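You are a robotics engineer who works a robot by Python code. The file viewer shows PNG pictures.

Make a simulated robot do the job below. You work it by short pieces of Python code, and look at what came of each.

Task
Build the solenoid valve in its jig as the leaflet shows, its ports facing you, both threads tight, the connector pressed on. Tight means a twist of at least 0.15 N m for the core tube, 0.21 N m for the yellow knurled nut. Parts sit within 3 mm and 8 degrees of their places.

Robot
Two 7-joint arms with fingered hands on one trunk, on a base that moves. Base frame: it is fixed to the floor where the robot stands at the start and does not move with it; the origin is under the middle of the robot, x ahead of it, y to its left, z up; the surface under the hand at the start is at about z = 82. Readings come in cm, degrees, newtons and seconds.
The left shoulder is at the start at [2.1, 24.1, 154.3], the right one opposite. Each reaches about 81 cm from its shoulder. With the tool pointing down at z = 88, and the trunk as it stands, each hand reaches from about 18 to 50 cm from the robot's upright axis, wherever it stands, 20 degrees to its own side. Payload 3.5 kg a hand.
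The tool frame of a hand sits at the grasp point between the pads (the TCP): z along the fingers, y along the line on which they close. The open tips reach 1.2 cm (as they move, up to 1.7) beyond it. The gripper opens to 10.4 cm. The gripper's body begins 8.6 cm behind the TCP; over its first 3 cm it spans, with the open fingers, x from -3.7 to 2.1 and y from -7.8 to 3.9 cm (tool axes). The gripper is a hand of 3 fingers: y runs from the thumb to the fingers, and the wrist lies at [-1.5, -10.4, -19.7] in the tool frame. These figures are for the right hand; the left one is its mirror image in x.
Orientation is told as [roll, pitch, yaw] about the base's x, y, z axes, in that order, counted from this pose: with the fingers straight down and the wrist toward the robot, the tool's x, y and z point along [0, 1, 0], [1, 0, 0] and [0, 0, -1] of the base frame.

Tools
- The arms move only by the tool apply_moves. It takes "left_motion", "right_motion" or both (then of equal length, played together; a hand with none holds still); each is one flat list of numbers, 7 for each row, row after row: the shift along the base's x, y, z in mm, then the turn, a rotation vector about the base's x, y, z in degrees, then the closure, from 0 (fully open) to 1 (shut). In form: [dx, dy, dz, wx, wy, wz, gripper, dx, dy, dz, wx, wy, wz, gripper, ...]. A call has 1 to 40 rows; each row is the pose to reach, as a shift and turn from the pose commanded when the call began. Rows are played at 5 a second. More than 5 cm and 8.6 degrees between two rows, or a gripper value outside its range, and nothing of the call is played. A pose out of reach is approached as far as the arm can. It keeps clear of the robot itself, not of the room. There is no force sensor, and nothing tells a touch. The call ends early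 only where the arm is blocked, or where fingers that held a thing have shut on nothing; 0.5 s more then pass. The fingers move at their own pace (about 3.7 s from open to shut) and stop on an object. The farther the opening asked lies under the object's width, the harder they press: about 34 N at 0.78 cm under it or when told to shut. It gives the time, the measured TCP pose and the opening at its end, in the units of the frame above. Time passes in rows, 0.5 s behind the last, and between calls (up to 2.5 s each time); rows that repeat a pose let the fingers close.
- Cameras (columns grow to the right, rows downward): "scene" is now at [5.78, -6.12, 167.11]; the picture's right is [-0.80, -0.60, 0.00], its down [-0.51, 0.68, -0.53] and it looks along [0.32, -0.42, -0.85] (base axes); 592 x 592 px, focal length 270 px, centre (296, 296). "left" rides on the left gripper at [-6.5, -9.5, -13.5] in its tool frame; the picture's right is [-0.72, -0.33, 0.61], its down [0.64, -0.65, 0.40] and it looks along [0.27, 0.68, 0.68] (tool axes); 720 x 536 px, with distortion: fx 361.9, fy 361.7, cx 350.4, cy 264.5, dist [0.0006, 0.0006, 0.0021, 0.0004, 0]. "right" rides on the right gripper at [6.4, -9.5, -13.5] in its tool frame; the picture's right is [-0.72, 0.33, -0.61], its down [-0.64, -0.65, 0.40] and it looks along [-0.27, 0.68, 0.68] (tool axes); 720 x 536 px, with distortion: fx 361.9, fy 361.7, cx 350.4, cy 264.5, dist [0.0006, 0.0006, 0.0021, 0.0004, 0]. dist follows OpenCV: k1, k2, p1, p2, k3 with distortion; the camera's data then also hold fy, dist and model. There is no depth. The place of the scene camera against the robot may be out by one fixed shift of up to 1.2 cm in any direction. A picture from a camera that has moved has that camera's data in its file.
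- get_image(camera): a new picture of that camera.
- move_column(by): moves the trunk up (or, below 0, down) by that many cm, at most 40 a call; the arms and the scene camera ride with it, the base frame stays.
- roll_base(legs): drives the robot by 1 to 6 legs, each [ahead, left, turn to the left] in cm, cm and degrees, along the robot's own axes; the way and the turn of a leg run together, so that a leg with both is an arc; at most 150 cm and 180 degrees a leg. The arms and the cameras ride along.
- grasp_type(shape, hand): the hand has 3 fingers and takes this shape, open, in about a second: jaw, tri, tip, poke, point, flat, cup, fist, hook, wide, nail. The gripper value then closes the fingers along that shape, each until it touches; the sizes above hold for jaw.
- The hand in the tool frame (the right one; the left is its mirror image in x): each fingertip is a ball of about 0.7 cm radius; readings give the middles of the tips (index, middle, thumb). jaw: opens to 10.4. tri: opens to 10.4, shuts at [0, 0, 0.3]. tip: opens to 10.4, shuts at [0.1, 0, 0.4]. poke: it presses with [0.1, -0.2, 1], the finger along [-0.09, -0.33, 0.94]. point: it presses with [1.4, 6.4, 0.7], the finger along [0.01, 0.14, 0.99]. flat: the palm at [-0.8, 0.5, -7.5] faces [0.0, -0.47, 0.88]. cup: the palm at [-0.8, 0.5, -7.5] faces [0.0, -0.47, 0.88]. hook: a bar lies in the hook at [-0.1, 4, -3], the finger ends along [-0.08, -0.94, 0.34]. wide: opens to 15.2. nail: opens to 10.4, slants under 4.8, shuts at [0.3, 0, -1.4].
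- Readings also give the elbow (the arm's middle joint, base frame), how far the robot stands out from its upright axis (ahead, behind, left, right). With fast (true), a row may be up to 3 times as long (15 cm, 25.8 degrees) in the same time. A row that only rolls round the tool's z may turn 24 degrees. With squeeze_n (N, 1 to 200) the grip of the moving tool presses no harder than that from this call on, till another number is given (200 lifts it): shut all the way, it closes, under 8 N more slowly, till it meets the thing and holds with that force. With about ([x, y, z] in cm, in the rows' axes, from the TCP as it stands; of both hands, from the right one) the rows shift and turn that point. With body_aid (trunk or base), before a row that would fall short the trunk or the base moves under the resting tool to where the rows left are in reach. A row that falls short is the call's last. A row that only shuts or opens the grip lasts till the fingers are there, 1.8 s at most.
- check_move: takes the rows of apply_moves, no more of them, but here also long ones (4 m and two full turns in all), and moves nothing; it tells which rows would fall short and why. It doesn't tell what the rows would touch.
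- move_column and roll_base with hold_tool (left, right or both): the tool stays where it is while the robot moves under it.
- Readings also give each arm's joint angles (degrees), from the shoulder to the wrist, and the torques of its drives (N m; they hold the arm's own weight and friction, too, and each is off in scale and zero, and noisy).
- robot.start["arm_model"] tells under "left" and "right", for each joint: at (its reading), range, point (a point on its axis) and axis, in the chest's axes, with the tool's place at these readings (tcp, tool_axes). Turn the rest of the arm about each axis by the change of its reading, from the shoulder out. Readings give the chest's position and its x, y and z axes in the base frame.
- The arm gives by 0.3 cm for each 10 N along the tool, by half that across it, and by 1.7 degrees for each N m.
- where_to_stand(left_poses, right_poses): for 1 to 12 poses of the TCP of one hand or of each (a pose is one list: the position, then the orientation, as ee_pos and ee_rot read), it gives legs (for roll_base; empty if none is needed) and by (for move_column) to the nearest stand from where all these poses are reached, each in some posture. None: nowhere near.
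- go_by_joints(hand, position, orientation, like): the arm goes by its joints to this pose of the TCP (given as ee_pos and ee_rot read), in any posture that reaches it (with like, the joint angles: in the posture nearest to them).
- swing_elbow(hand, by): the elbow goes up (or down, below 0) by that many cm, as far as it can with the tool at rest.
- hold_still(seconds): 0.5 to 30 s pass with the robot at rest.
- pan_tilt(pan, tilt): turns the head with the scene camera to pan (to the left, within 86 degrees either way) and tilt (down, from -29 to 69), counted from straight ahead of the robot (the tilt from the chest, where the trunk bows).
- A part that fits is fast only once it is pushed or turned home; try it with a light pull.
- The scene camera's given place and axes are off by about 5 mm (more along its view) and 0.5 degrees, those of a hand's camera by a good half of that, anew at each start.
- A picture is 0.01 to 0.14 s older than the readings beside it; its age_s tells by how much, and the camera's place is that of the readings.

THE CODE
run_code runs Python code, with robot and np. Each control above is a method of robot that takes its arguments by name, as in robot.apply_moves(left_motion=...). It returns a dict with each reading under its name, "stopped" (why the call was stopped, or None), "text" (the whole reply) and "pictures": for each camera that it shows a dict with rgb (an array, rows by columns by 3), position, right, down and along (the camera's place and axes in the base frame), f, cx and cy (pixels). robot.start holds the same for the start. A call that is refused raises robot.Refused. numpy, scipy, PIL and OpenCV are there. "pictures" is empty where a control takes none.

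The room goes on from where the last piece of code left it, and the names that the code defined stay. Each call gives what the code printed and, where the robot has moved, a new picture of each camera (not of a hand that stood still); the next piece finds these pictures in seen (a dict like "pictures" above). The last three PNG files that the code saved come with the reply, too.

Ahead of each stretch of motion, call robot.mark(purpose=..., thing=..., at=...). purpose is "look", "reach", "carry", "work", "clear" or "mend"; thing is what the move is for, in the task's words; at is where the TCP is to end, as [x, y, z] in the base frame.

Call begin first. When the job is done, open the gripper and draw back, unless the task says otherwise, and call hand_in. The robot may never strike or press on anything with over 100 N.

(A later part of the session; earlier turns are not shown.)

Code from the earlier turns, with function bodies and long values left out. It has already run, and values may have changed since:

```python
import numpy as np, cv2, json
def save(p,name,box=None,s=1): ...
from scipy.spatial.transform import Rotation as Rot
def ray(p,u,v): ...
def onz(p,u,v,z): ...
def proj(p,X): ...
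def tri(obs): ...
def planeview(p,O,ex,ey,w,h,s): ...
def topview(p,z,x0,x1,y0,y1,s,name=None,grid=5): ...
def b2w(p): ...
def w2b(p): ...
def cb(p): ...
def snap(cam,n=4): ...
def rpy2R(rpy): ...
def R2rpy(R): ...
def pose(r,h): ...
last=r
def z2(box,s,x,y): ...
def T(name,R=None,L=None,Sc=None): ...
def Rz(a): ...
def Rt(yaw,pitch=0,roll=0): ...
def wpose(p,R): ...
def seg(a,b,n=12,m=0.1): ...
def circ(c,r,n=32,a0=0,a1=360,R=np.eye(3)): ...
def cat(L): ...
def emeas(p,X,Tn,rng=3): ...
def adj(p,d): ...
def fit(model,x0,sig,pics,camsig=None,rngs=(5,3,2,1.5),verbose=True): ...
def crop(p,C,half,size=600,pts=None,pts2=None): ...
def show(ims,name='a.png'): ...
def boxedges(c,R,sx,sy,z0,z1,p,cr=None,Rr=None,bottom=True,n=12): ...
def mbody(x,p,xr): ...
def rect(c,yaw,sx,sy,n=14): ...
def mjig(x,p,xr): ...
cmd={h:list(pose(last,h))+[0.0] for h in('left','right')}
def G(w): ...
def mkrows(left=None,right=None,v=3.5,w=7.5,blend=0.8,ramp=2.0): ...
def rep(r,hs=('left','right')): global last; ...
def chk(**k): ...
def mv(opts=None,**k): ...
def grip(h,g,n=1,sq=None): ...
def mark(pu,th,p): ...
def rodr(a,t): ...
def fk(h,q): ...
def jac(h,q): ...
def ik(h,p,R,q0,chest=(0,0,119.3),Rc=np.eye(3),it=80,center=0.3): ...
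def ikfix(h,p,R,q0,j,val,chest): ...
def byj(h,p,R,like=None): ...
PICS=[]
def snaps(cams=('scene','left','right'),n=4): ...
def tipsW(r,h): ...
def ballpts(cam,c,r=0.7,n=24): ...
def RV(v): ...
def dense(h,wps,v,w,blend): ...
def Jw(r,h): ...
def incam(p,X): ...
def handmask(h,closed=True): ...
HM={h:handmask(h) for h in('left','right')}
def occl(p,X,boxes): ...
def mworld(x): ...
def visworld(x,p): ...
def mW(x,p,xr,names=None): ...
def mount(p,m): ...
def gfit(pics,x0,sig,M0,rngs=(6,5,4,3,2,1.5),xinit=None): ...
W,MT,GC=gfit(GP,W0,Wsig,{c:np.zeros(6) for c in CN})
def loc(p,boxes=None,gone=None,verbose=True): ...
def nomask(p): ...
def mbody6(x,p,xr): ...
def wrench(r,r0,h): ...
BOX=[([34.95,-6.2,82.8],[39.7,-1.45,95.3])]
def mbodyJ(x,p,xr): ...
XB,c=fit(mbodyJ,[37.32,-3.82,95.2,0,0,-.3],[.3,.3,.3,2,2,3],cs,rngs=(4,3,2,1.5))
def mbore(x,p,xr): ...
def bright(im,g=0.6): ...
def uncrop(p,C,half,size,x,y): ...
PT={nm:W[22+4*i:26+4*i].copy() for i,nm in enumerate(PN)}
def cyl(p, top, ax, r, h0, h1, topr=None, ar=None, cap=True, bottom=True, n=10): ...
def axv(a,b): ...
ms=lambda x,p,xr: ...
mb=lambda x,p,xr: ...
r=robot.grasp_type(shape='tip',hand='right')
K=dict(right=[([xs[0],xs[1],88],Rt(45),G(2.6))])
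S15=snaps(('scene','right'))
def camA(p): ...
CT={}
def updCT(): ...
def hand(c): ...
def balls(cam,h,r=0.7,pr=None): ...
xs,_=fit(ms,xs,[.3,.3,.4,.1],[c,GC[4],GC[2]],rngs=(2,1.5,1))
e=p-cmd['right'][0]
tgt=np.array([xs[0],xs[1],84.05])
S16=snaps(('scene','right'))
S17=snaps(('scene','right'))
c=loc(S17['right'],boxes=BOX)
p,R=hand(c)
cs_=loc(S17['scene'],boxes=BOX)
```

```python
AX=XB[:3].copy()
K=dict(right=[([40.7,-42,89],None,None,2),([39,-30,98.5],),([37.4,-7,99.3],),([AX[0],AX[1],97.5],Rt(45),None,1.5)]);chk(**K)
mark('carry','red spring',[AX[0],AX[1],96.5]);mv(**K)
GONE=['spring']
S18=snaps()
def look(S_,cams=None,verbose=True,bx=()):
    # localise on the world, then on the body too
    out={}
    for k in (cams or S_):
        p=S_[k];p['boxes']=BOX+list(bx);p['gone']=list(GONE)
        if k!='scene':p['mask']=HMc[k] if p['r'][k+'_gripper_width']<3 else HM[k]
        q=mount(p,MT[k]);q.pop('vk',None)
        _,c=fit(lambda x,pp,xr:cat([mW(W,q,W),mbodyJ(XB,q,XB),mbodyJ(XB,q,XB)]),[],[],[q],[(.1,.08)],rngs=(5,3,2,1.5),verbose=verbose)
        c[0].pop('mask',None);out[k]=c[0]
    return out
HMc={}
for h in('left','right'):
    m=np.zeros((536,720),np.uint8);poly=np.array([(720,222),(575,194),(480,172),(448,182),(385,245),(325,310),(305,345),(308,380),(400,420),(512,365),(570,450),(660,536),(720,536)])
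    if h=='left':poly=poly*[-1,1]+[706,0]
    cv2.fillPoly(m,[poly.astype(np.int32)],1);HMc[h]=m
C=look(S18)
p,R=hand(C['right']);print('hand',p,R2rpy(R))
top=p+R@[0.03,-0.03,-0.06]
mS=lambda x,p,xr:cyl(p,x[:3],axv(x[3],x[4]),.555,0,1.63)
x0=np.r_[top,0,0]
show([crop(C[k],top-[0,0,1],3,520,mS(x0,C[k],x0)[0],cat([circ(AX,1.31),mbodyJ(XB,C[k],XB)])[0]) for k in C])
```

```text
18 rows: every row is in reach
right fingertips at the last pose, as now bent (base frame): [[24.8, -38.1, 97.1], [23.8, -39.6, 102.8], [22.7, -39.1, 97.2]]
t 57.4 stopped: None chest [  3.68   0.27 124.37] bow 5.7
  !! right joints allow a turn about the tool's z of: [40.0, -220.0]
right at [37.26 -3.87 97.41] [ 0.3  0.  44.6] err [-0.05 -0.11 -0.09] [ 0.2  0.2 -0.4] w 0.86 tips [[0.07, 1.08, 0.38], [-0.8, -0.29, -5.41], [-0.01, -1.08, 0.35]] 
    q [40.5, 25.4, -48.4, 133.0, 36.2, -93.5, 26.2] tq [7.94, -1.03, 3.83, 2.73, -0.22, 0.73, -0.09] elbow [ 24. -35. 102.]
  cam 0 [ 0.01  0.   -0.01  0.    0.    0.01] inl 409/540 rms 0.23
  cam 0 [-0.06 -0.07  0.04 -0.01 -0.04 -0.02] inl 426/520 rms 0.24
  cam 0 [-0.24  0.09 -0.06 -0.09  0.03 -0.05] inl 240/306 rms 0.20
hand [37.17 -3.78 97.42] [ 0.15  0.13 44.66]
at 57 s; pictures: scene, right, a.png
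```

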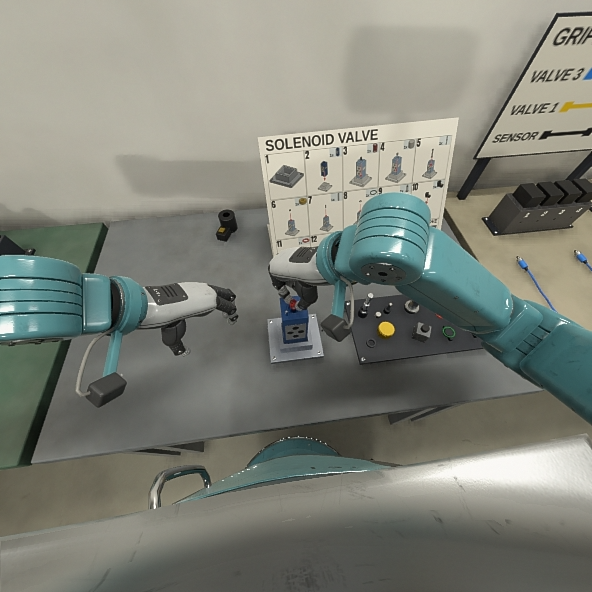

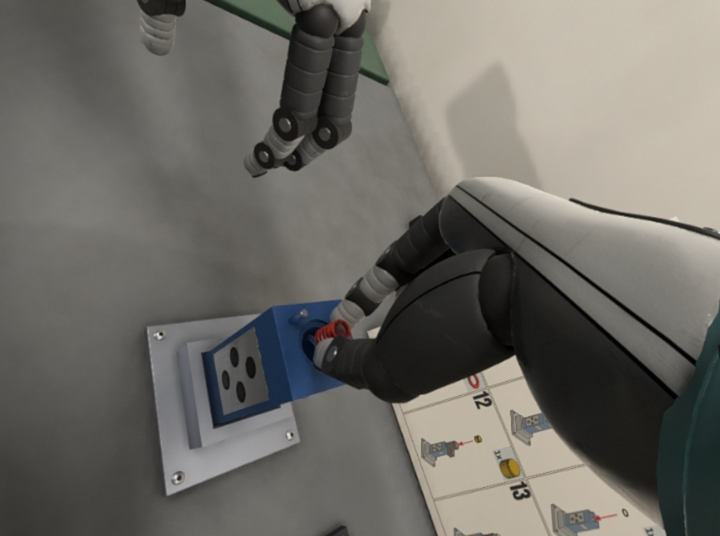

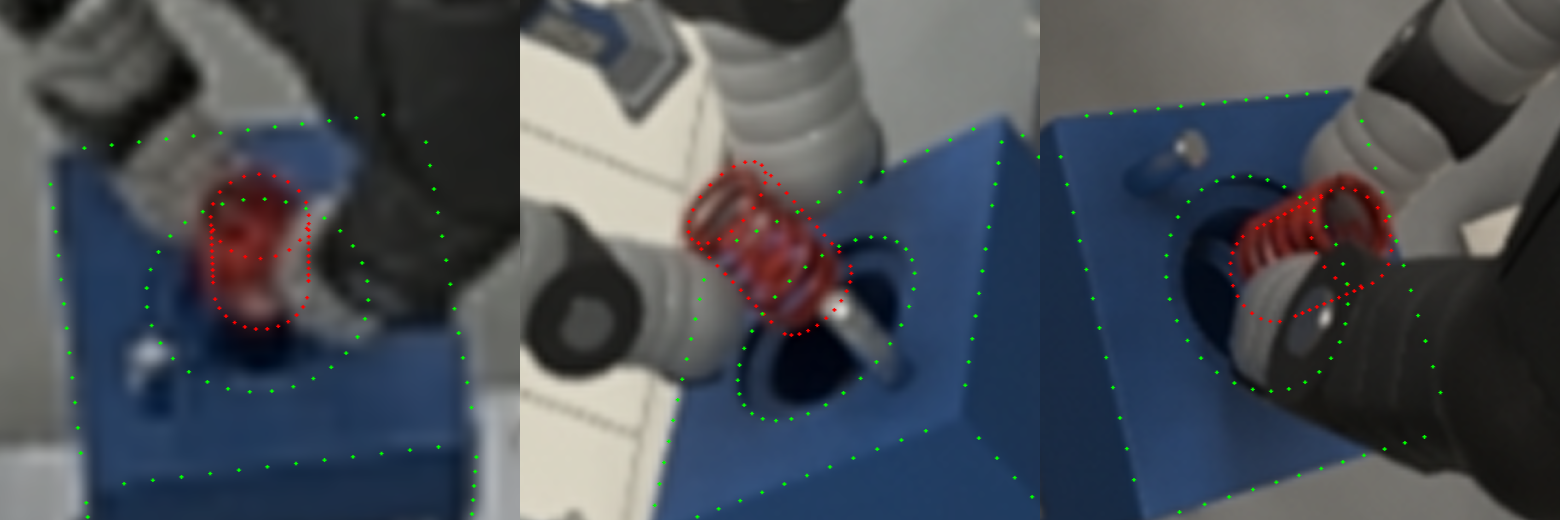

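```python
TH=np.zeros((536,720),np.uint8);cv2.fillPoly(TH,[np.array([(308,352),(314,342),(326,337),(340,334),(350,338),(378,335),(400,280),(720,200),(720,536),(400,420),(310,375)],np.int32)],1)
def chroma(p,wts,gain=1.0,clip=None,thumb=True):
    q=dict(p);f=p['rgb'].astype(np.float32);v=(f@np.array(wts,np.float32))/(f.sum(2)+30)*300*gain
    if clip:v=np.clip(v,*clip)
    q['fl']=np.dstack([v,v*0,v*0]).astype(np.float32)
    if thumb and p['cam']=='right':q['mask']=TH
    return q
def thm(p):
    q=dict(p)
    if p['cam']=='right':q['mask']=TH
    return q
# refine the body's place with the right camera too
cc=[loc(S18[k]) for k in('left','scene','right')];cc[2]['mask']=HMc['right']
XB2,_=fit(mbodyJ,XB,[.3,.3,.3,1,1,1],cc,[(.03,.03)]*3,rngs=(3,2,1.5))
for cs3 in([thm(C[k]) for k in('left','right')],[chroma(C[k],[1,-1,0],1,(0,70)) for k in('left','right','scene')]):
    x,_=fit(mS,x0,[.3,.3,.3,5,5],cs3,rngs=(3,2,1.5));print('top-AX',x[:3]-AX,'bottom-AX',x[:3]-1.63*axv(*x[3:5])-AX)
show([crop(C[k],top-[0,0,1],2,520,mS(x,C[k],x)[0]) for k in C])
```

```text
cam 0 [-0.06 -0.07  0.   -0.04 -0.05 -0.02] inl 218/280 rms 0.25
  cam 0 [-0.   -0.01 -0.01  0.01 -0.    0.01] inl 281/348 rms 0.25
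  cam 0 [-0.22  0.02 -0.01  0.02  0.09 -0.01] inl 88/114 rms 0.15
x [37.329, -3.779, 95.354, -0.137, -0.066, -0.052] sd [0.025, 0.022, 0.031, 0.088, 0.122, 0.171]
  cam 0 [-0.   -0.    0.01 -0.   -0.   -0.  ] inl 106/120 rms 0.21
  cam 1 [ 0.01 -0.    0.   -0.   -0.01  0.  ] inl 89/120 rms 0.20
  cam 2 [-0.    0.01 -0.02 -0.    0.    0.  ] inl 75/96 rms 0.19
x [37.103, -3.649, 97.572, -0.201, -1.656] sd [0.016, 0.013, 0.016, 0.811, 0.9]
  cam 0 [-0.  0. -0.  0.  0. -0.] inl 33/52 rms 0.35
  cam 1 [ 0. -0.  0. -0. -0. -0.] inl 28/52 rms 0.34
top-AX [-0.21  0.11  2.2 ] bottom-AX [-0.17  0.1   0.57]
x [37.113, -3.629, 97.563, 0.297, -0.044] sd [0.023, 0.015, 0.016, 0.984, 1.342]
  cam 0 [-0.  0. -0.  0.  0. -0.] inl 24/52 rms 0.32
  cam 1 [-0.  0. -0.  0.  0.  0.] inl 23/52 rms 0.33
  cam 2 [ 0. -0.  0. -0. -0. -0.] inl 37/52 rms 0.39
top-AX [-0.2   0.13  2.19] bottom-AX [-0.2   0.14  0.56]
at 57 s; pictures: a.png
```

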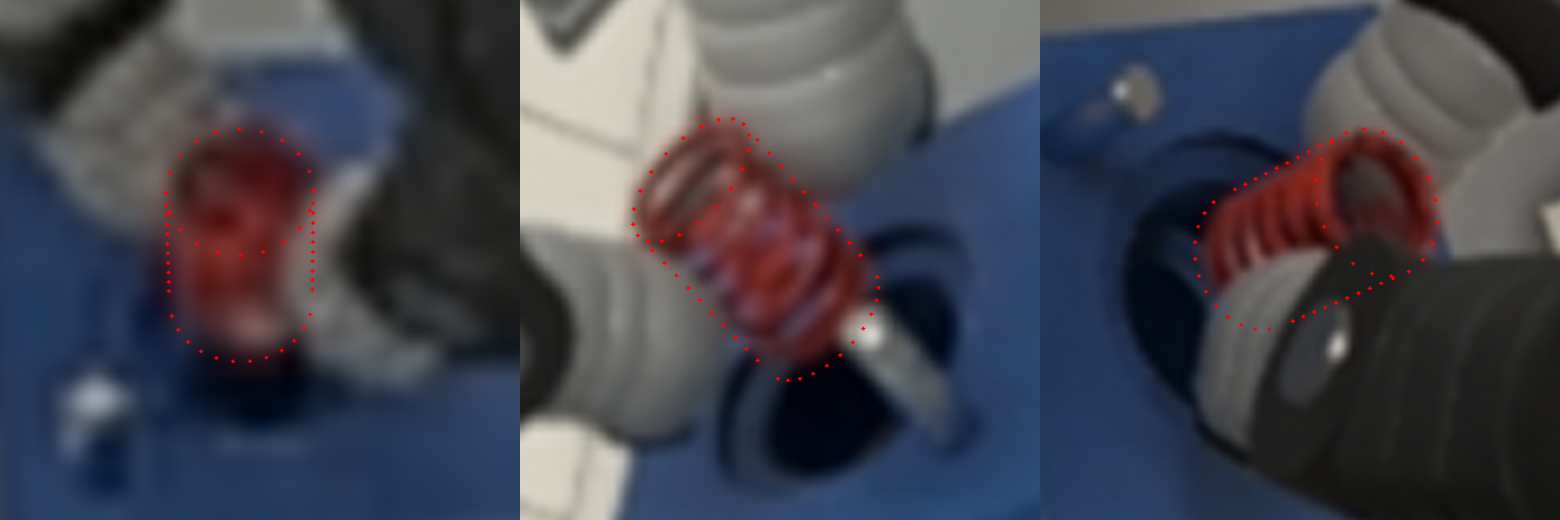

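```python
def sh(d,h='right',R=None,g=None,v=0.5,**k): return mv(**{h:[(cmd[h][0]+np.array(d,float),R,g)]},v=v,**k)
d=np.array([0.19,-0.12,-0.9]);sh(d)
S19=snaps();C=look(S19);p,R=hand(C['right']);print('hand',p,R2rpy(R))
x0=np.r_[x[:3]+d,0,0]
mS=lambda x,p,xr:cyl(p,x[:3],axv(x[3],x[4]),.54,0,1.5,bottom=False)
for cs3 in([thm(C[k]) for k in('left','right')],[chroma(C[k],[1,-1,0],1,(0,70)) for k in('left','right','scene')]):
    x,_=fit(mS,x0,[.3,.3,.3,2,2],cs3,rngs=(3,2,1.5));print('top-AX',x[:3]-AX,'bottom-AX',x[:3]-1.63*axv(*x[3:5])-AX)
axl=seg(AX+[0,0,-1.3],AX+[0,0,2.5],20)[0]
show([crop(C[k],AX+[0,0,.6],2.2,520,mS(x,C[k],x)[0],np.r_[axl,circ(AX,1.31)[0]]) for k in C])
```

```text
t 58.6 stopped: None chest [  3.63   0.27 124.37] bow 5.7
  !! right joints allow a turn about the tool's z of: [40.0, -220.0]
right at [37.6  -4.   96.77] [ 0.4 -0.1 44.7] err [ 0.1  -0.12  0.17] [ 0.4  0.2 -0.3] w 0.87 tips [[0.07, 1.08, 0.38], [-0.8, -0.29, -5.41], [-0.03, -1.09, 0.18]] 
    q [39.7, 26.1, -48.6, 132.1, 35.7, -91.8, 25.4] tq [8.27, -0.57, 3.5, 2.01, -0.23, 0.43, -0.2] elbow [ 23. -35. 102.]
  cam 0 [ 0.01  0.01 -0.01 -0.01  0.01  0.02] inl 401/540 rms 0.22
  cam 0 [-0.06 -0.06  0.05 -0.01 -0.03 -0.03] inl 432/519 rms 0.24
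  cam 0 [ 0.02  0.13 -0.06 -0.19  0.03 -0.07] inl 219/303 rms 0.26
hand [37.41 -3.9  96.65] [ 0.26  0.08 44.63]
x [37.386, -3.729, 96.67, -0.524, 0.414] sd [0.017, 0.013, 0.02, 0.935, 1.242]
  cam 0 [ 0.  0.  0. -0. -0.  0.] inl 27/40 rms 0.37
  cam 1 [-0. -0. -0. -0.  0.  0.] inl 16/40 rms 0.26
top-AX [0.07 0.03 1.3 ] bottom-AX [ 0.06  0.02 -0.33]
x [37.307, -3.726, 96.857, 1.037, 1.637] sd [0.021, 0.014, 0.019, 0.944, 1.332]
  cam 0 [-0.  0. -0.  0.  0. -0.] inl 22/40 rms 0.33
  cam 1 [ 0.  0.  0.  0. -0.  0.] inl 16/40 rms 0.35
  cam 2 [ 0. -0.  0. -0. -0. -0.] inl 29/40 rms 0.33
top-AX [-0.01  0.03  1.49] bottom-AX [-0.06  0.06 -0.14]
at 59 s; pictures: scene, right, a.png
```

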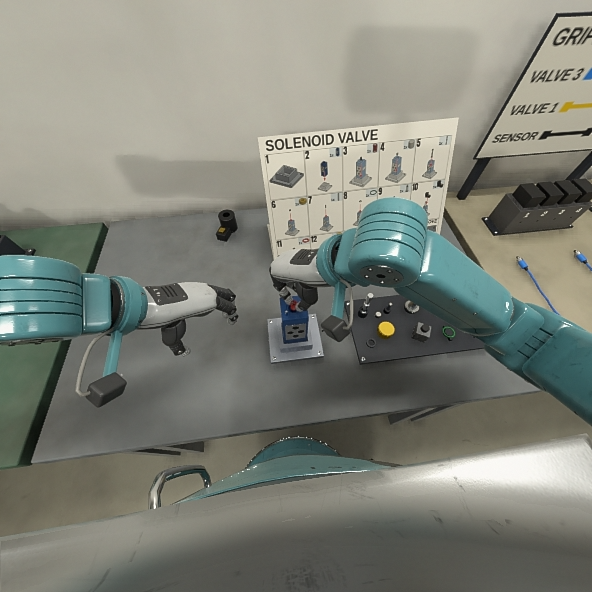

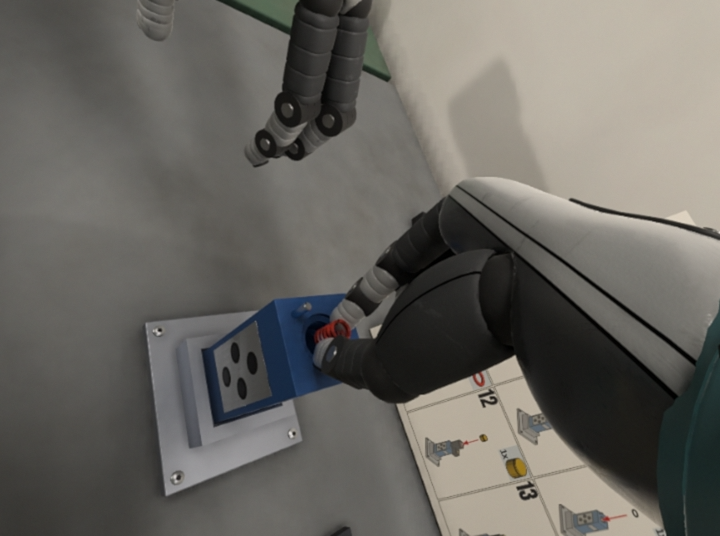

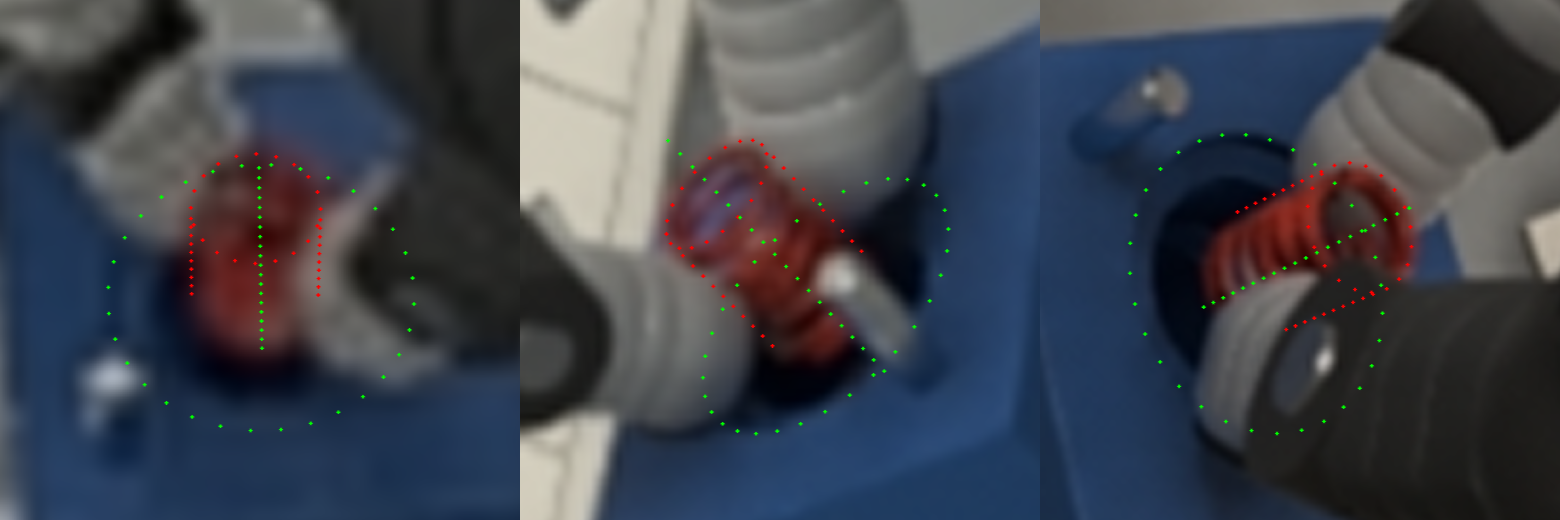

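```python
a=crop(S18['right'],[340,340],50,520);b=crop(S19['right'],[340,340],50,520)
ga=cv2.cvtColor(a,cv2.COLOR_RGB2GRAY);gb=cv2.cvtColor(b,cv2.COLOR_RGB2GRAY)
show([bright(a),bright(b),bright(np.dstack([ga,gb,gb]))])
def side(p,c,half,size=600,pts=None,pts2=None):
    # upright view: virtual camera aimed at c
    d=np.array(c)-p['position'];D=np.linalg.norm(d);d/=D;ex=np.cross(d,[0,0,1.]);ex/=np.linalg.norm(ex);ey=np.cross(d,ex);s=size/2/half
    im=planeview(p,np.array(c)-half*ex-half*ey,ex,ey,2*half+1e-6,2*half+1e-6,s).copy()
    v=dict(position=p['position'],right=ex,down=ey,along=d,f=D*s,cx=size/2,cy=size/2);side.cam=v
    for PP,col in((pts,(255,0,0)),(pts2,(0,255,0))):
        if PP is not None:
            for q in proj(v,np.atleast_2d(PP)):
                if np.abs(q).max()<3000:cv2.circle(im,(int(round(q[0]*8)),int(round(q[1]*8))),10,col,-1,cv2.LINE_AA,3)
    return im
C18=look(S18,verbose=False)
show([side(C18['left'],AX+[0,0,3],6,750,None,balls(C18['left'],'right',pr=hand(C18['right']))),side(C['left'],AX+[0,0,3],6,750,None,balls(C['left'],'right',pr=hand(C['right'])))],'b.png')
print(wrench(S19['right']['r'],S18['right']['r'],'right'))
```

```text
[-0.3  0.8  1.9]
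at 59 s; pictures: a.png, b.png
```

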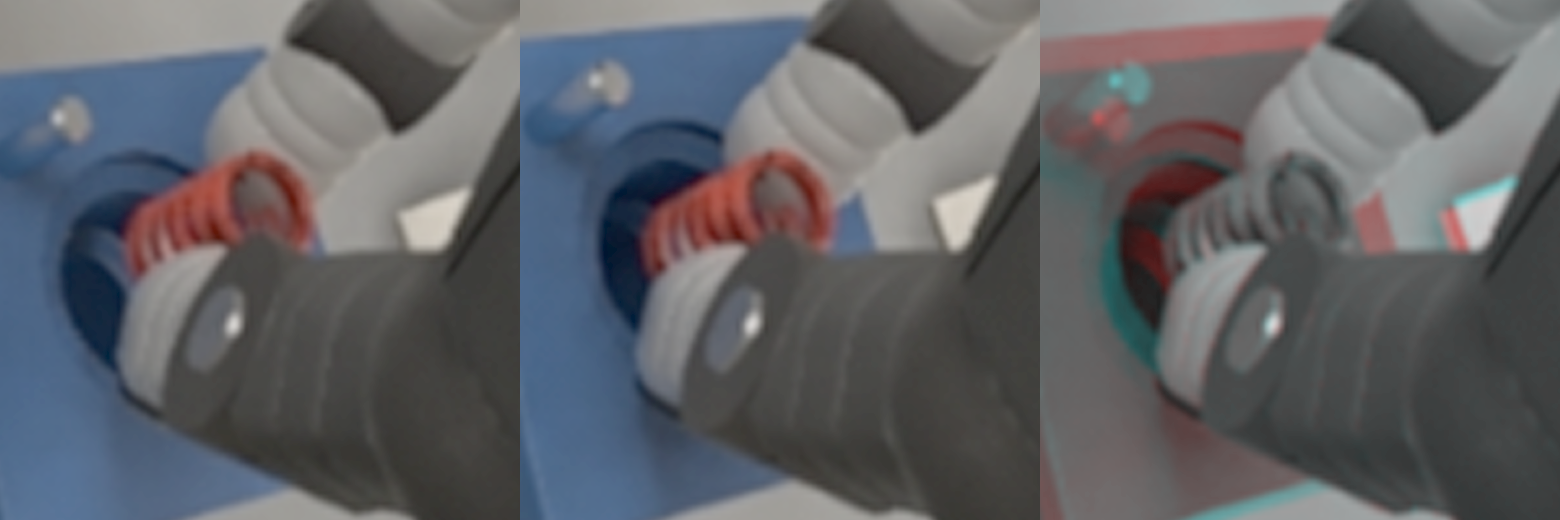

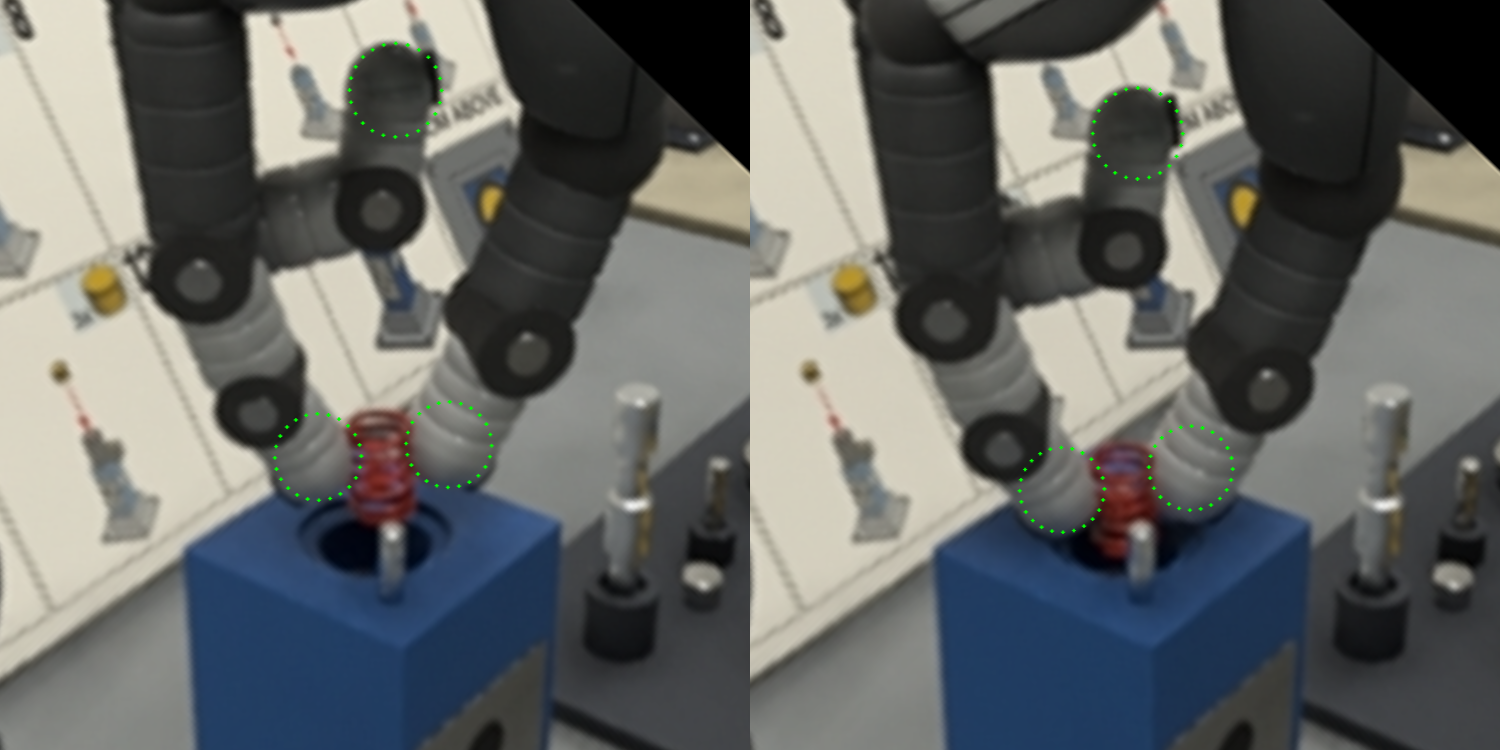

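```python
sh([-0.03,-0.05,-0.1])
grip('right',G(2.2))
S20=snaps();C=look(S20)
show([bright(crop(C[k],AX+[0,0,.3],2.2,520)) for k in C])
```

```text
t 59.3 stopped: None chest [  3.66   0.28 124.37] bow 5.7
  !! right joints allow a turn about the tool's z of: [40.0, -220.0]
right at [37.53 -3.97 96.81] [ 0.4 -0.2 44.7] err [ 0.05 -0.04  0.31] [ 0.4  0.1 -0.3] w 1.04 tips [[0.07, 1.08, 0.38], [-0.8, -0.29, -5.41], [-0.03, -1.09, 0.18]] 
    q [39.5, 26.2, -48.5, 132.3, 35.7, -91.6, 25.3] tq [7.42, 0.47, 2.8, 2.07, -0.01, 0.19, -0.21] elbow [ 23. -35. 102.]
t 60.9 stopped: None chest [  3.64   0.26 124.37] bow 5.7
  !! right joints allow a turn about the tool's z of: [40.0, -220.0]
right at [37.52 -3.99 96.85] [ 0.3 -0.2 44.7] err [ 0.05 -0.06  0.35] [ 0.4  0.1 -0.3] w 2.48 tips [[-0.03, 1.88, 0.38], [-0.81, -0.37, -5.14], [-0.07, -1.85, 0.28]] 
    q [39.5, 26.3, -48.5, 132.3, 35.7, -91.6, 25.3] tq [6.45, 0.47, 2.92, 2.29, -0.05, 0.28, -0.19] elbow [ 23. -35. 102.]
  cam 0 [ 0.    0.01 -0.02 -0.02  0.    0.01] inl 413/540 rms 0.22
  cam 0 [-0.06 -0.07  0.04 -0.02 -0.03 -0.02] inl 432/519 rms 0.25
  cam 0 [-0.11  0.1  -0.06 -0.19 -0.03 -0.06] inl 225/351 rms 0.22
at 61 s; pictures: scene, right, a.png
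```

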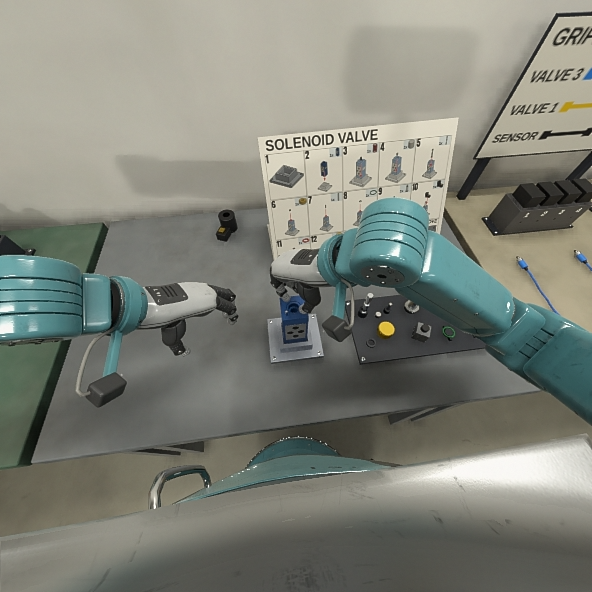

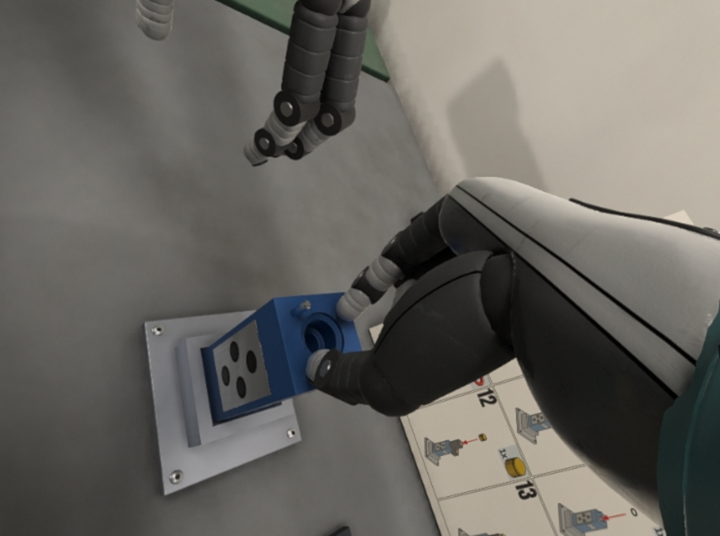

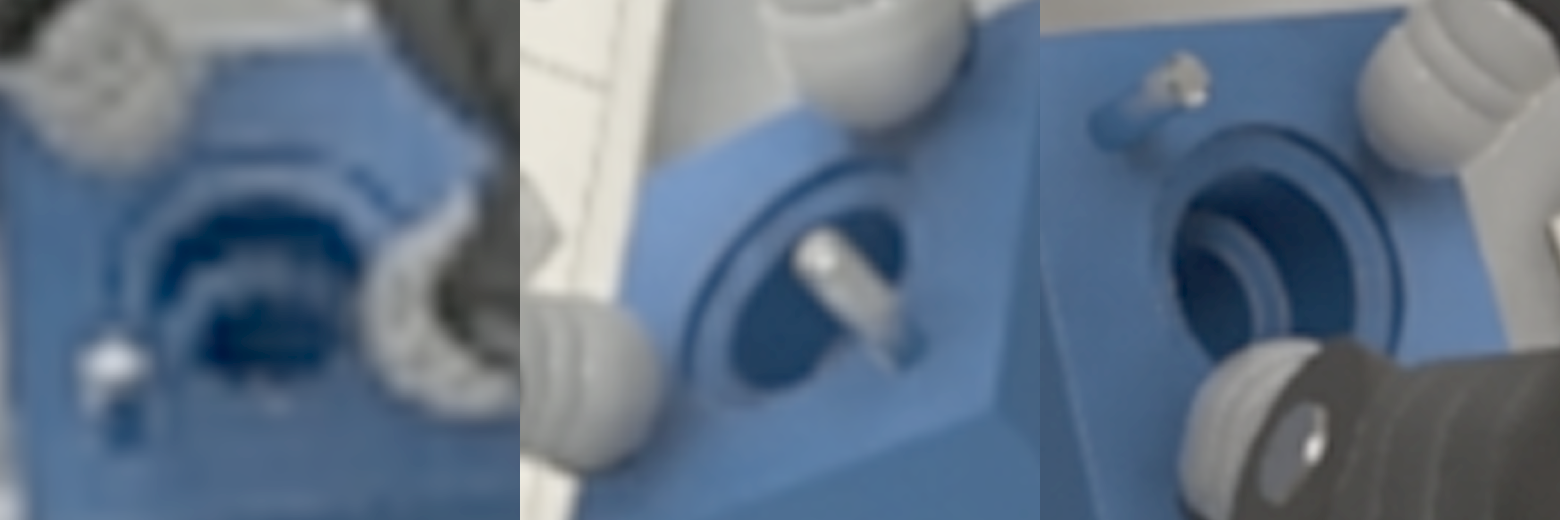

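```python
p,R=hand(C['right']);print(p,R2rpy(R))
C20=C
grid=np.array([p+R@[x_,y_,z_] for x_ in(0,) for y_ in range(-5,6) for z_ in range(-7,2)])
show([bright(side(C['left'],p+[0,0,2],5.5,780,grid,balls(C['left'],'right',pr=(p,R))),.7),bright(crop(C['right'],[380,320],100,780),.7)]);vl=side.cam
show([bright(side(C['scene'],p+[0,0,4],9,780,None,balls(C['scene'],'right',pr=(p,R))),.7)],'b.png')
```

```text
[37.4  -4.   96.71] [ 0.23 -0.12 44.66]
at 61 s; pictures: a.png, b.png
```

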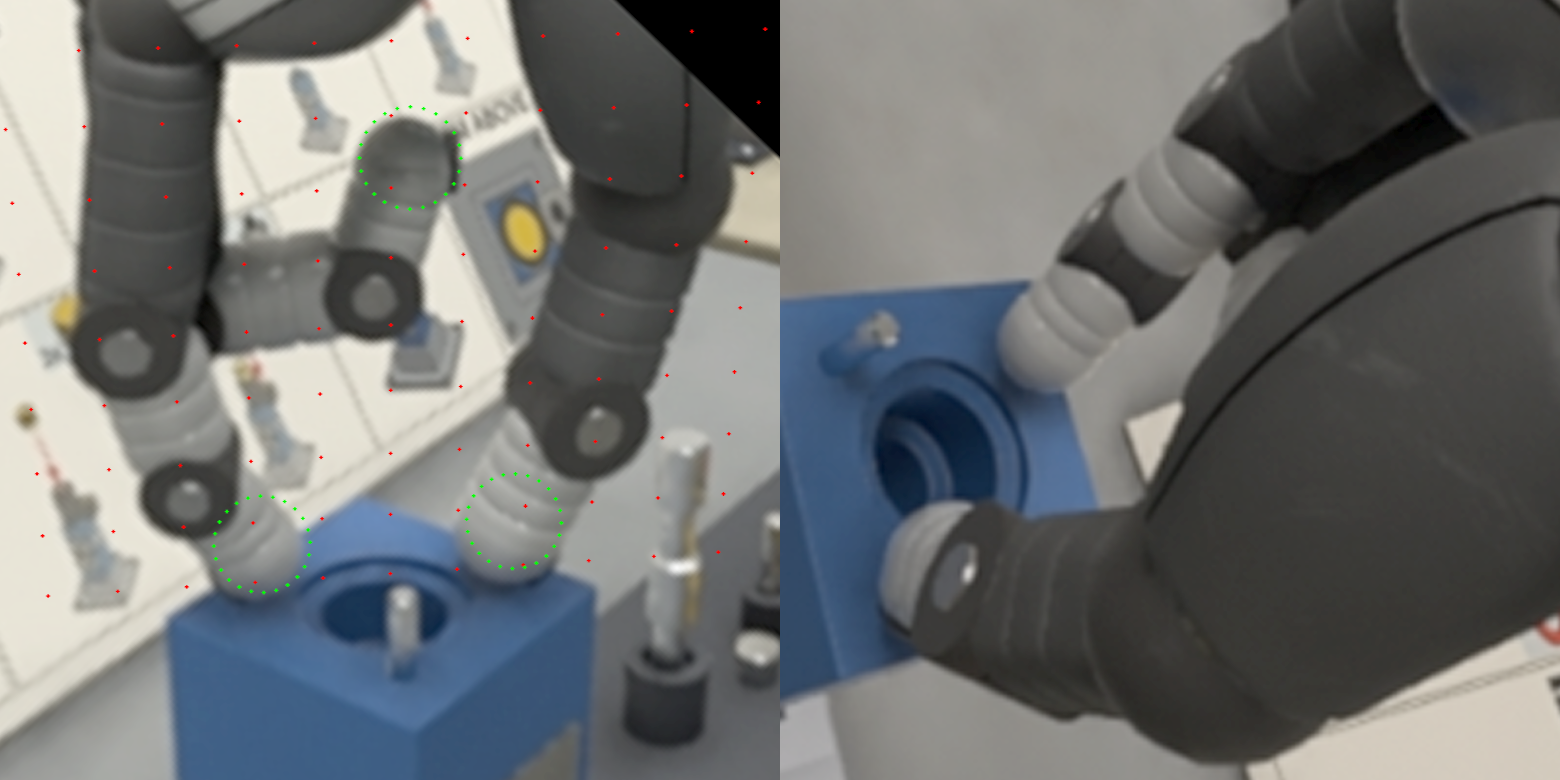

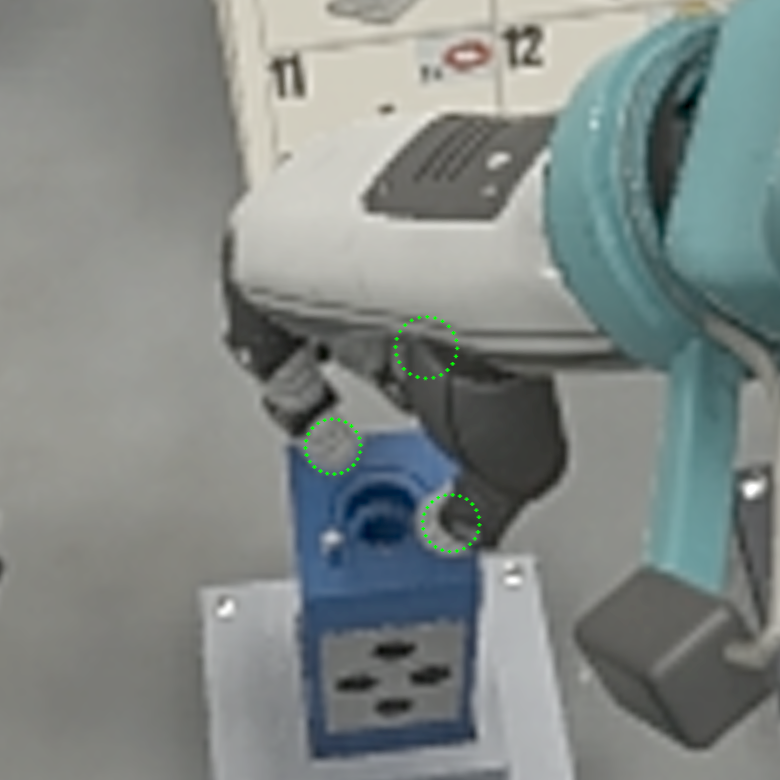

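```python
uR=lambda x,y:uncrop(C['right'],[380,320],100,780,x-780,y)
for nm,l,r_ in(('thumbIP',(598,431),(954,583)),('idxDIP',(188,500),(1096,217)),('idxPIP',(126,354),(1220,82))):
    X,e=tri([(vl,*l),(C['right'],*uR(*r_))]);print(nm,(X-p)@R,e)
def onx(l,x_):
    o,d=ray(vl,*l);o=(o-p)@R;d=d@R;return (o+d*(x_-o[0])/d[0]).round(2)
print('midDIP face',onx((373,298),-0.25),'mid low',onx((215,357),-1.0),onx((370,338),-0.3),'thumb MCP',onx((650,195),0),'idx MCP',onx((160,20),1.2))
def sphchain(pts,n=8):
    pts=np.array(pts,float);return np.concatenate([np.linspace(pts[i],pts[i+1],n) for i in range(len(pts)-1)])
def tipmodel(w):
    d=(w-2.35)/2
    return np.concatenate([sphchain([[0,1.88+d,.38,.72],[.15,2.8+.85*d,-.8,.78],[.45,3.5+.6*d,-3.1,.9],[1.0,3.0,-7.6,1.0]]),
      sphchain([[0,-1.85-d,.35,.76],[0,-2.85-.7*d,-1.6,.95],[0,-3.6-.3*d,-4.7,1.15],[0,-4,-7,1.9]]),
      sphchain([[-1.1,2.8,-7.5,1.0],[-1.05,3.0,-3.5,.88],[-.95,.3,-3.6,.75],[-.8,-.35,-5.1,.7]])])
def cyldist(X,c,r,zt):
    a=np.hypot(X[:,0]-c[0],X[:,1]-c[1])-r;b=X[:,2]-zt
    return np.where((a>0)&(b>0),np.hypot(a,b),np.maximum(a,b))
OB_={'nut':(PT['nut'],1.62,84.6),'spool':(PT['spool'],.6,90.5),'spoolH':(PT['spool'],1.0,84.5),'pin':(PT['pin'],.3,85.9),'pinH':(PT['pin'],.68,83.7),'core':(PT['core'],.85,90.1),'coreF':(PT['core'],1.4,84.5),'conn':(PT['knob'],2.0,85.9)}
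def clear(tcp,R,Mo,skip=()):
    X=np.array(tcp)+Mo[:,:3]@R.T;return {k:round(float((cyldist(X,*o)-Mo[:,3]).min()),2) for k,o in OB_.items() if k not in skip}
for yaw in list(range(-50,-10,5))+list(range(20,55,5)):
    print(yaw,clear([*PT['plug'][:2],83.7],Rt(yaw),tipmodel(1.8)))
```

```text
thumbIP [ 0.73 -2.86 -1.52] [0.02, 0.02]
idxDIP [ 0.72  2.93 -0.85] [0.03, 0.03]
idxPIP [ 1.08  3.64 -3.29] [0.06, 0.06]
midDIP face [-0.25  0.21 -3.31] mid low [-1.    2.41 -2.2 ] [-0.3   0.25 -2.68] thumb MCP [ 0.   -3.58 -4.74] idx MCP [ 1.2   2.95 -7.65]
-50 {'nut': 0.8, 'spool': 1.02, 'spoolH': 0.94, 'pin': -0.12, 'pinH': -0.43, 'core': 3.3, 'coreF': 3.64, 'conn': 5.38}
-45 {'nut': 0.59, 'spool': 1.3, 'spoolH': 1.13, 'pin': 0.08, 'pinH': -0.27, 'core': 3.41, 'coreF': 3.75, 'conn': 5.6}
-40 {'nut': 0.39, 'spool': 1.56, 'spoolH': 1.31, 'pin': 0.27, 'pinH': -0.1, 'core': 3.55, 'coreF': 3.88, 'conn': 5.75}
-35 {'nut': 0.19, 'spool': 1.82, 'spoolH': 1.46, 'pin': 0.45, 'pinH': 0.07, 'core': 3.72, 'coreF': 4.03, 'conn': 5.83}
-30 {'nut': 0.01, 'spool': 2.0, 'spoolH': 1.6, 'pin': 0.53, 'pinH': 0.23, 'core': 3.91, 'coreF': 4.21, 'conn': 5.87}
-25 {'nut': -0.17, 'spool': 2.13, 'spoolH': 1.73, 'pin': 0.6, 'pinH': 0.38, 'core': 4.12, 'coreF': 4.41, 'conn': 5.91}
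-20 {'nut': -0.34, 'spool': 2.26, 'spoolH': 1.86, 'pin': 0.66, 'pinH': 0.52, 'core': 4.35, 'coreF': 4.62, 'conn': 5.96}
-15 {'nut': -0.48, 'spool': 2.26, 'spoolH': 1.97, 'pin': 0.74, 'pinH': 0.66, 'core': 4.6, 'coreF': 4.84, 'conn': 5.7}
20 {'nut': -0.55, 'spool': 0.5, 'spoolH': 0.84, 'pin': 1.17, 'pinH': 1.56, 'core': 5.37, 'coreF': 5.54, 'conn': 4.01}
25 {'nut': -0.43, 'spool': 0.23, 'spoolH': 0.62, 'pin': 1.2, 'pinH': 1.44, 'core': 5.03, 'coreF': 5.32, 'conn': 3.83}
30 {'nut': -0.28, 'spool': -0.04, 'spoolH': 0.39, 'pin': 1.23, 'pinH': 1.32, 'core': 4.68, 'coreF': 5.09, 'conn': 3.66}
35 {'nut': -0.11, 'spool': -0.31, 'spoolH': 0.17, 'pin': 1.28, 'pinH': 1.2, 'core': 4.34, 'coreF': 4.86, 'conn': 3.53}
40 {'nut': 0.07, 'spool': -0.58, 'spoolH': -0.05, 'pin': 1.33, 'pinH': 1.07, 'core': 3.99, 'coreF': 4.64, 'conn': 3.43}
45 {'nut': 0.26, 'spool': -0.8, 'spoolH': -0.27, 'pin': 1.31, 'pinH': 0.93, 'core': 3.64, 'coreF': 4.42, 'conn': 3.35}
50 {'nut': 0.46, 'spool': -1.06, 'spoolH': -0.47, 'pin': 1.18, 'pinH': 0.8, 'core': 3.3, 'coreF': 4.21, 'conn': 3.31}
at 61 s; pictures: none, as the robot has not moved
```

```python
pl=PT['plug'][:3];p0=cmd['right'][0]
K=dict(right=[(p0+[0,-0.3,2.8],None,None,1.5),([pl[0],pl[1],94],Rt(-33),G(1.8)),([pl[0],pl[1],86.3],None,None,2)])
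kw,_,_=mkrows(right=K['right']+[([pl[0],pl[1],83.7],)]); c=robot.check_move(**kw)['text']; print(c)
if 'every row' in c:
    mark('reach','grey plug',[pl[0],pl[1],83.75]);mv(**K)
    S21=snaps();C=look(S21);p,R=hand(C['right']);print('hand',p,R2rpy(R),'plug in tool',(pl-p)@R)
    mP=lambda x,p,xr:cyl(p,x[:3],[0,0,1],x[3],0,x[2]-82.49)
    xp,_=fit(mP,PT['plug'],[.2,.2,.2,.05],[GC[5],GC[8],GC[4]],rngs=(2,1.5,1))
    show([bright(crop(C[k],pl+[0,0,1],3.5,520,mP(xp,C[k],xp)[0],balls(C[k],'right',pr=(p,R))),.7) for k in C])
```

```text
every row is in reach
right fingertips at the last pose, as now bent (base frame): [[19.6, -58.7, 83.3], [17.6, -57.2, 88.7], [17.5, -55.6, 83.4]]
t 65.0 stopped: None chest [  3.69   0.27 124.32] bow 5.7
  !! right joints allow a turn about the tool's z of: [20.0, -270.0]
right at [ 39.95 -22.91  86.21] [  0.2   0.1 -32.9] err [ 0.12 -0.06 -0.09] [ 0.2 -0.   0.1] w 1.57 tips [[0.05, 1.62, 0.31], [-0.83, -0.38, -4.78], [-0.07, -1.85, 0.28]] 
    q [26.2, 42.4, -51.9, 127.6, 5.1, -102.7, 88.1] tq [6.51, 2.35, 3.83, 3.3, -0.58, 0.24, -0.07] elbow [ 16. -43. 102.]
  cam 0 [-0.01  0.02 -0.01 -0.02 -0.01  0.01] inl 410/540 rms 0.23
  cam 0 [-0.06 -0.06  0.02 -0.05 -0.02 -0.01] inl 424/520 rms 0.22
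code9:26: RuntimeWarning: invalid value encountered in cast
  if 'mask' in p: ok&=p['mask'][np.clip(uv[:,1].round().astype(int),0,Hh-1),np.clip(uv[:,0].round().astype(int),0,W-1)]==0
  cam 0 [ 0.13  0.09 -0.04 -0.02  0.08  0.  ] inl 104/398 rms 0.27
hand [ 39.88 -22.79  86.11] [  0.19   0.08 -32.98] plug in tool [-0.09  0.    2.57]
x [39.833, -22.848, 83.548, 0.542] sd [0.008, 0.008, 0.02, 0.005]
  cam 0 [ 0. -0. -0. -0. -0. -0.] inl 41/52 rms 0.38
  cam 1 [-0.  0. -0.  0.  0.  0.] inl 43/52 rms 0.30
  cam 2 [-0. -0. -0. -0.  0. -0.] inl 44/52 rms 0.32
at 65 s; pictures: scene, right, a.png
```

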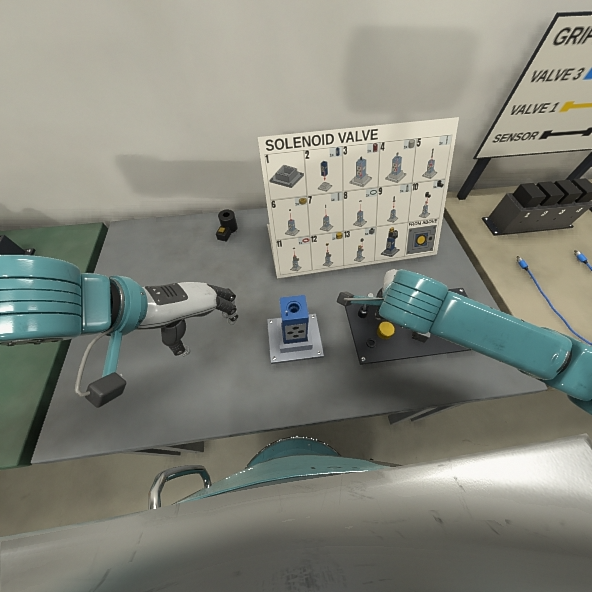

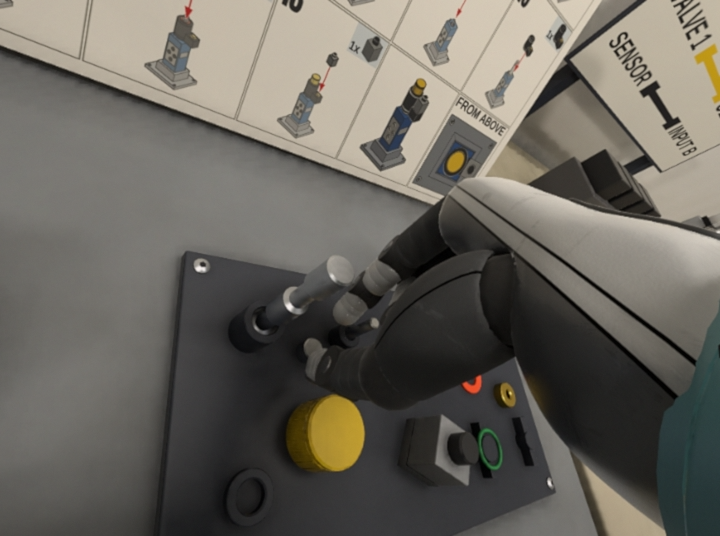

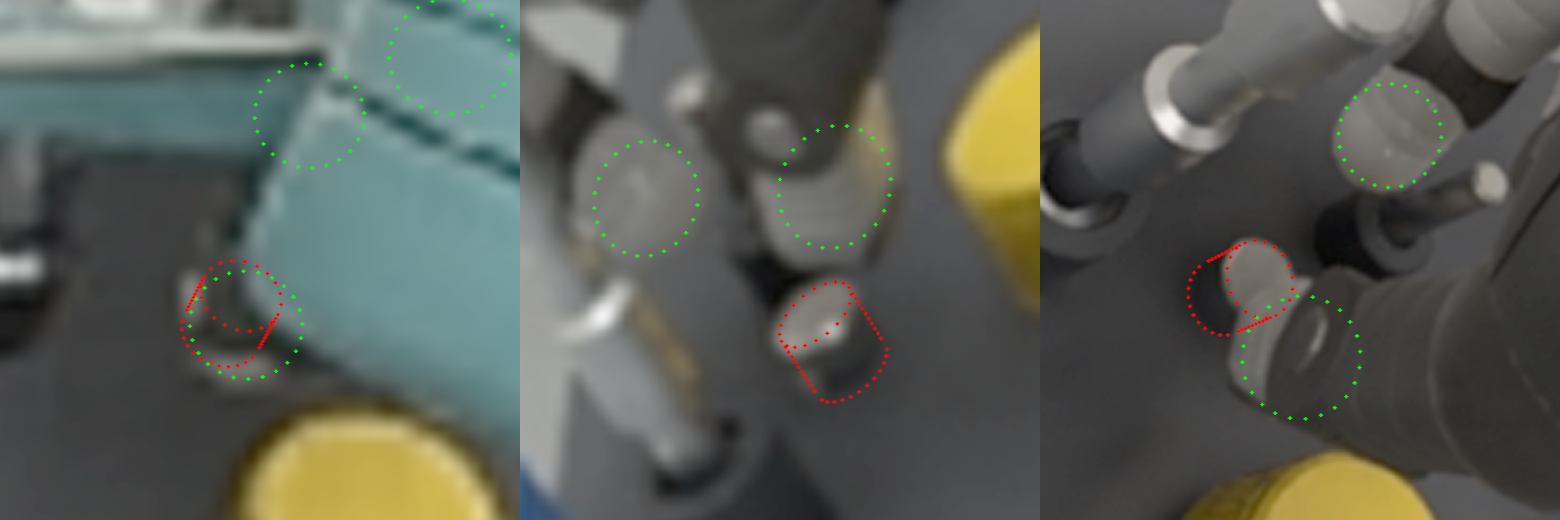

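```python
import warnings;warnings.filterwarnings('ignore')
r0=last;sh([-0.04,-0.06,-2.58],v=0.9);print(wrench(last,r0,'right'))
S22=snaps();C=look(S22);p,R=hand(C['right']);print('hand',p,R2rpy(R),'plug in tool',(pl-p)@R)
show([bright(crop(C[k],pl+[0,0,.3],3,750,mP(xp,C[k],xp)[0],np.r_[balls(C[k],'right',pr=(p,R)),circ(PT['nut'][:3],1.61)[0]]),.7) for k in('left','right')])
```

```text
t 66.5 stopped: None chest [  3.65   0.3  124.32] bow 5.7
  !! right joints allow a turn about the tool's z of: [20.0, -270.0]
right at [ 39.8  -22.89  84.12] [  0.3   0.  -32.9] err [0.01 0.02 0.4 ] [ 0.3 -0.2  0.1] w 1.71 tips [[0.01, 1.62, 0.38], [-0.83, -0.38, -4.78], [0.02, -1.75, 0.28]] 
    q [24.2, 42.1, -52.9, 124.7, 2.7, -98.9, 89.0] tq [5.22, 2.36, 2.69, 2.13, -0.15, 0.09, -0.15] elbow [ 15. -42. 102.]
[0.1 0.4 4.5]
  cam 0 [-0.01  0.02 -0.03 -0.02 -0.01  0.01] inl 412/541 rms 0.22
  cam 0 [-0.07 -0.06  0.03 -0.04 -0.03 -0.01] inl 405/519 rms 0.21
  cam 0 [-0.01  0.05 -0.02 -0.05  0.07  0.02] inl 81/396 rms 0.29
hand [ 39.79 -22.79  83.95] [  0.39   0.03 -32.97] plug in tool [-0.03  0.07  0.41]
at 67 s; pictures: scene, right, a.png
```

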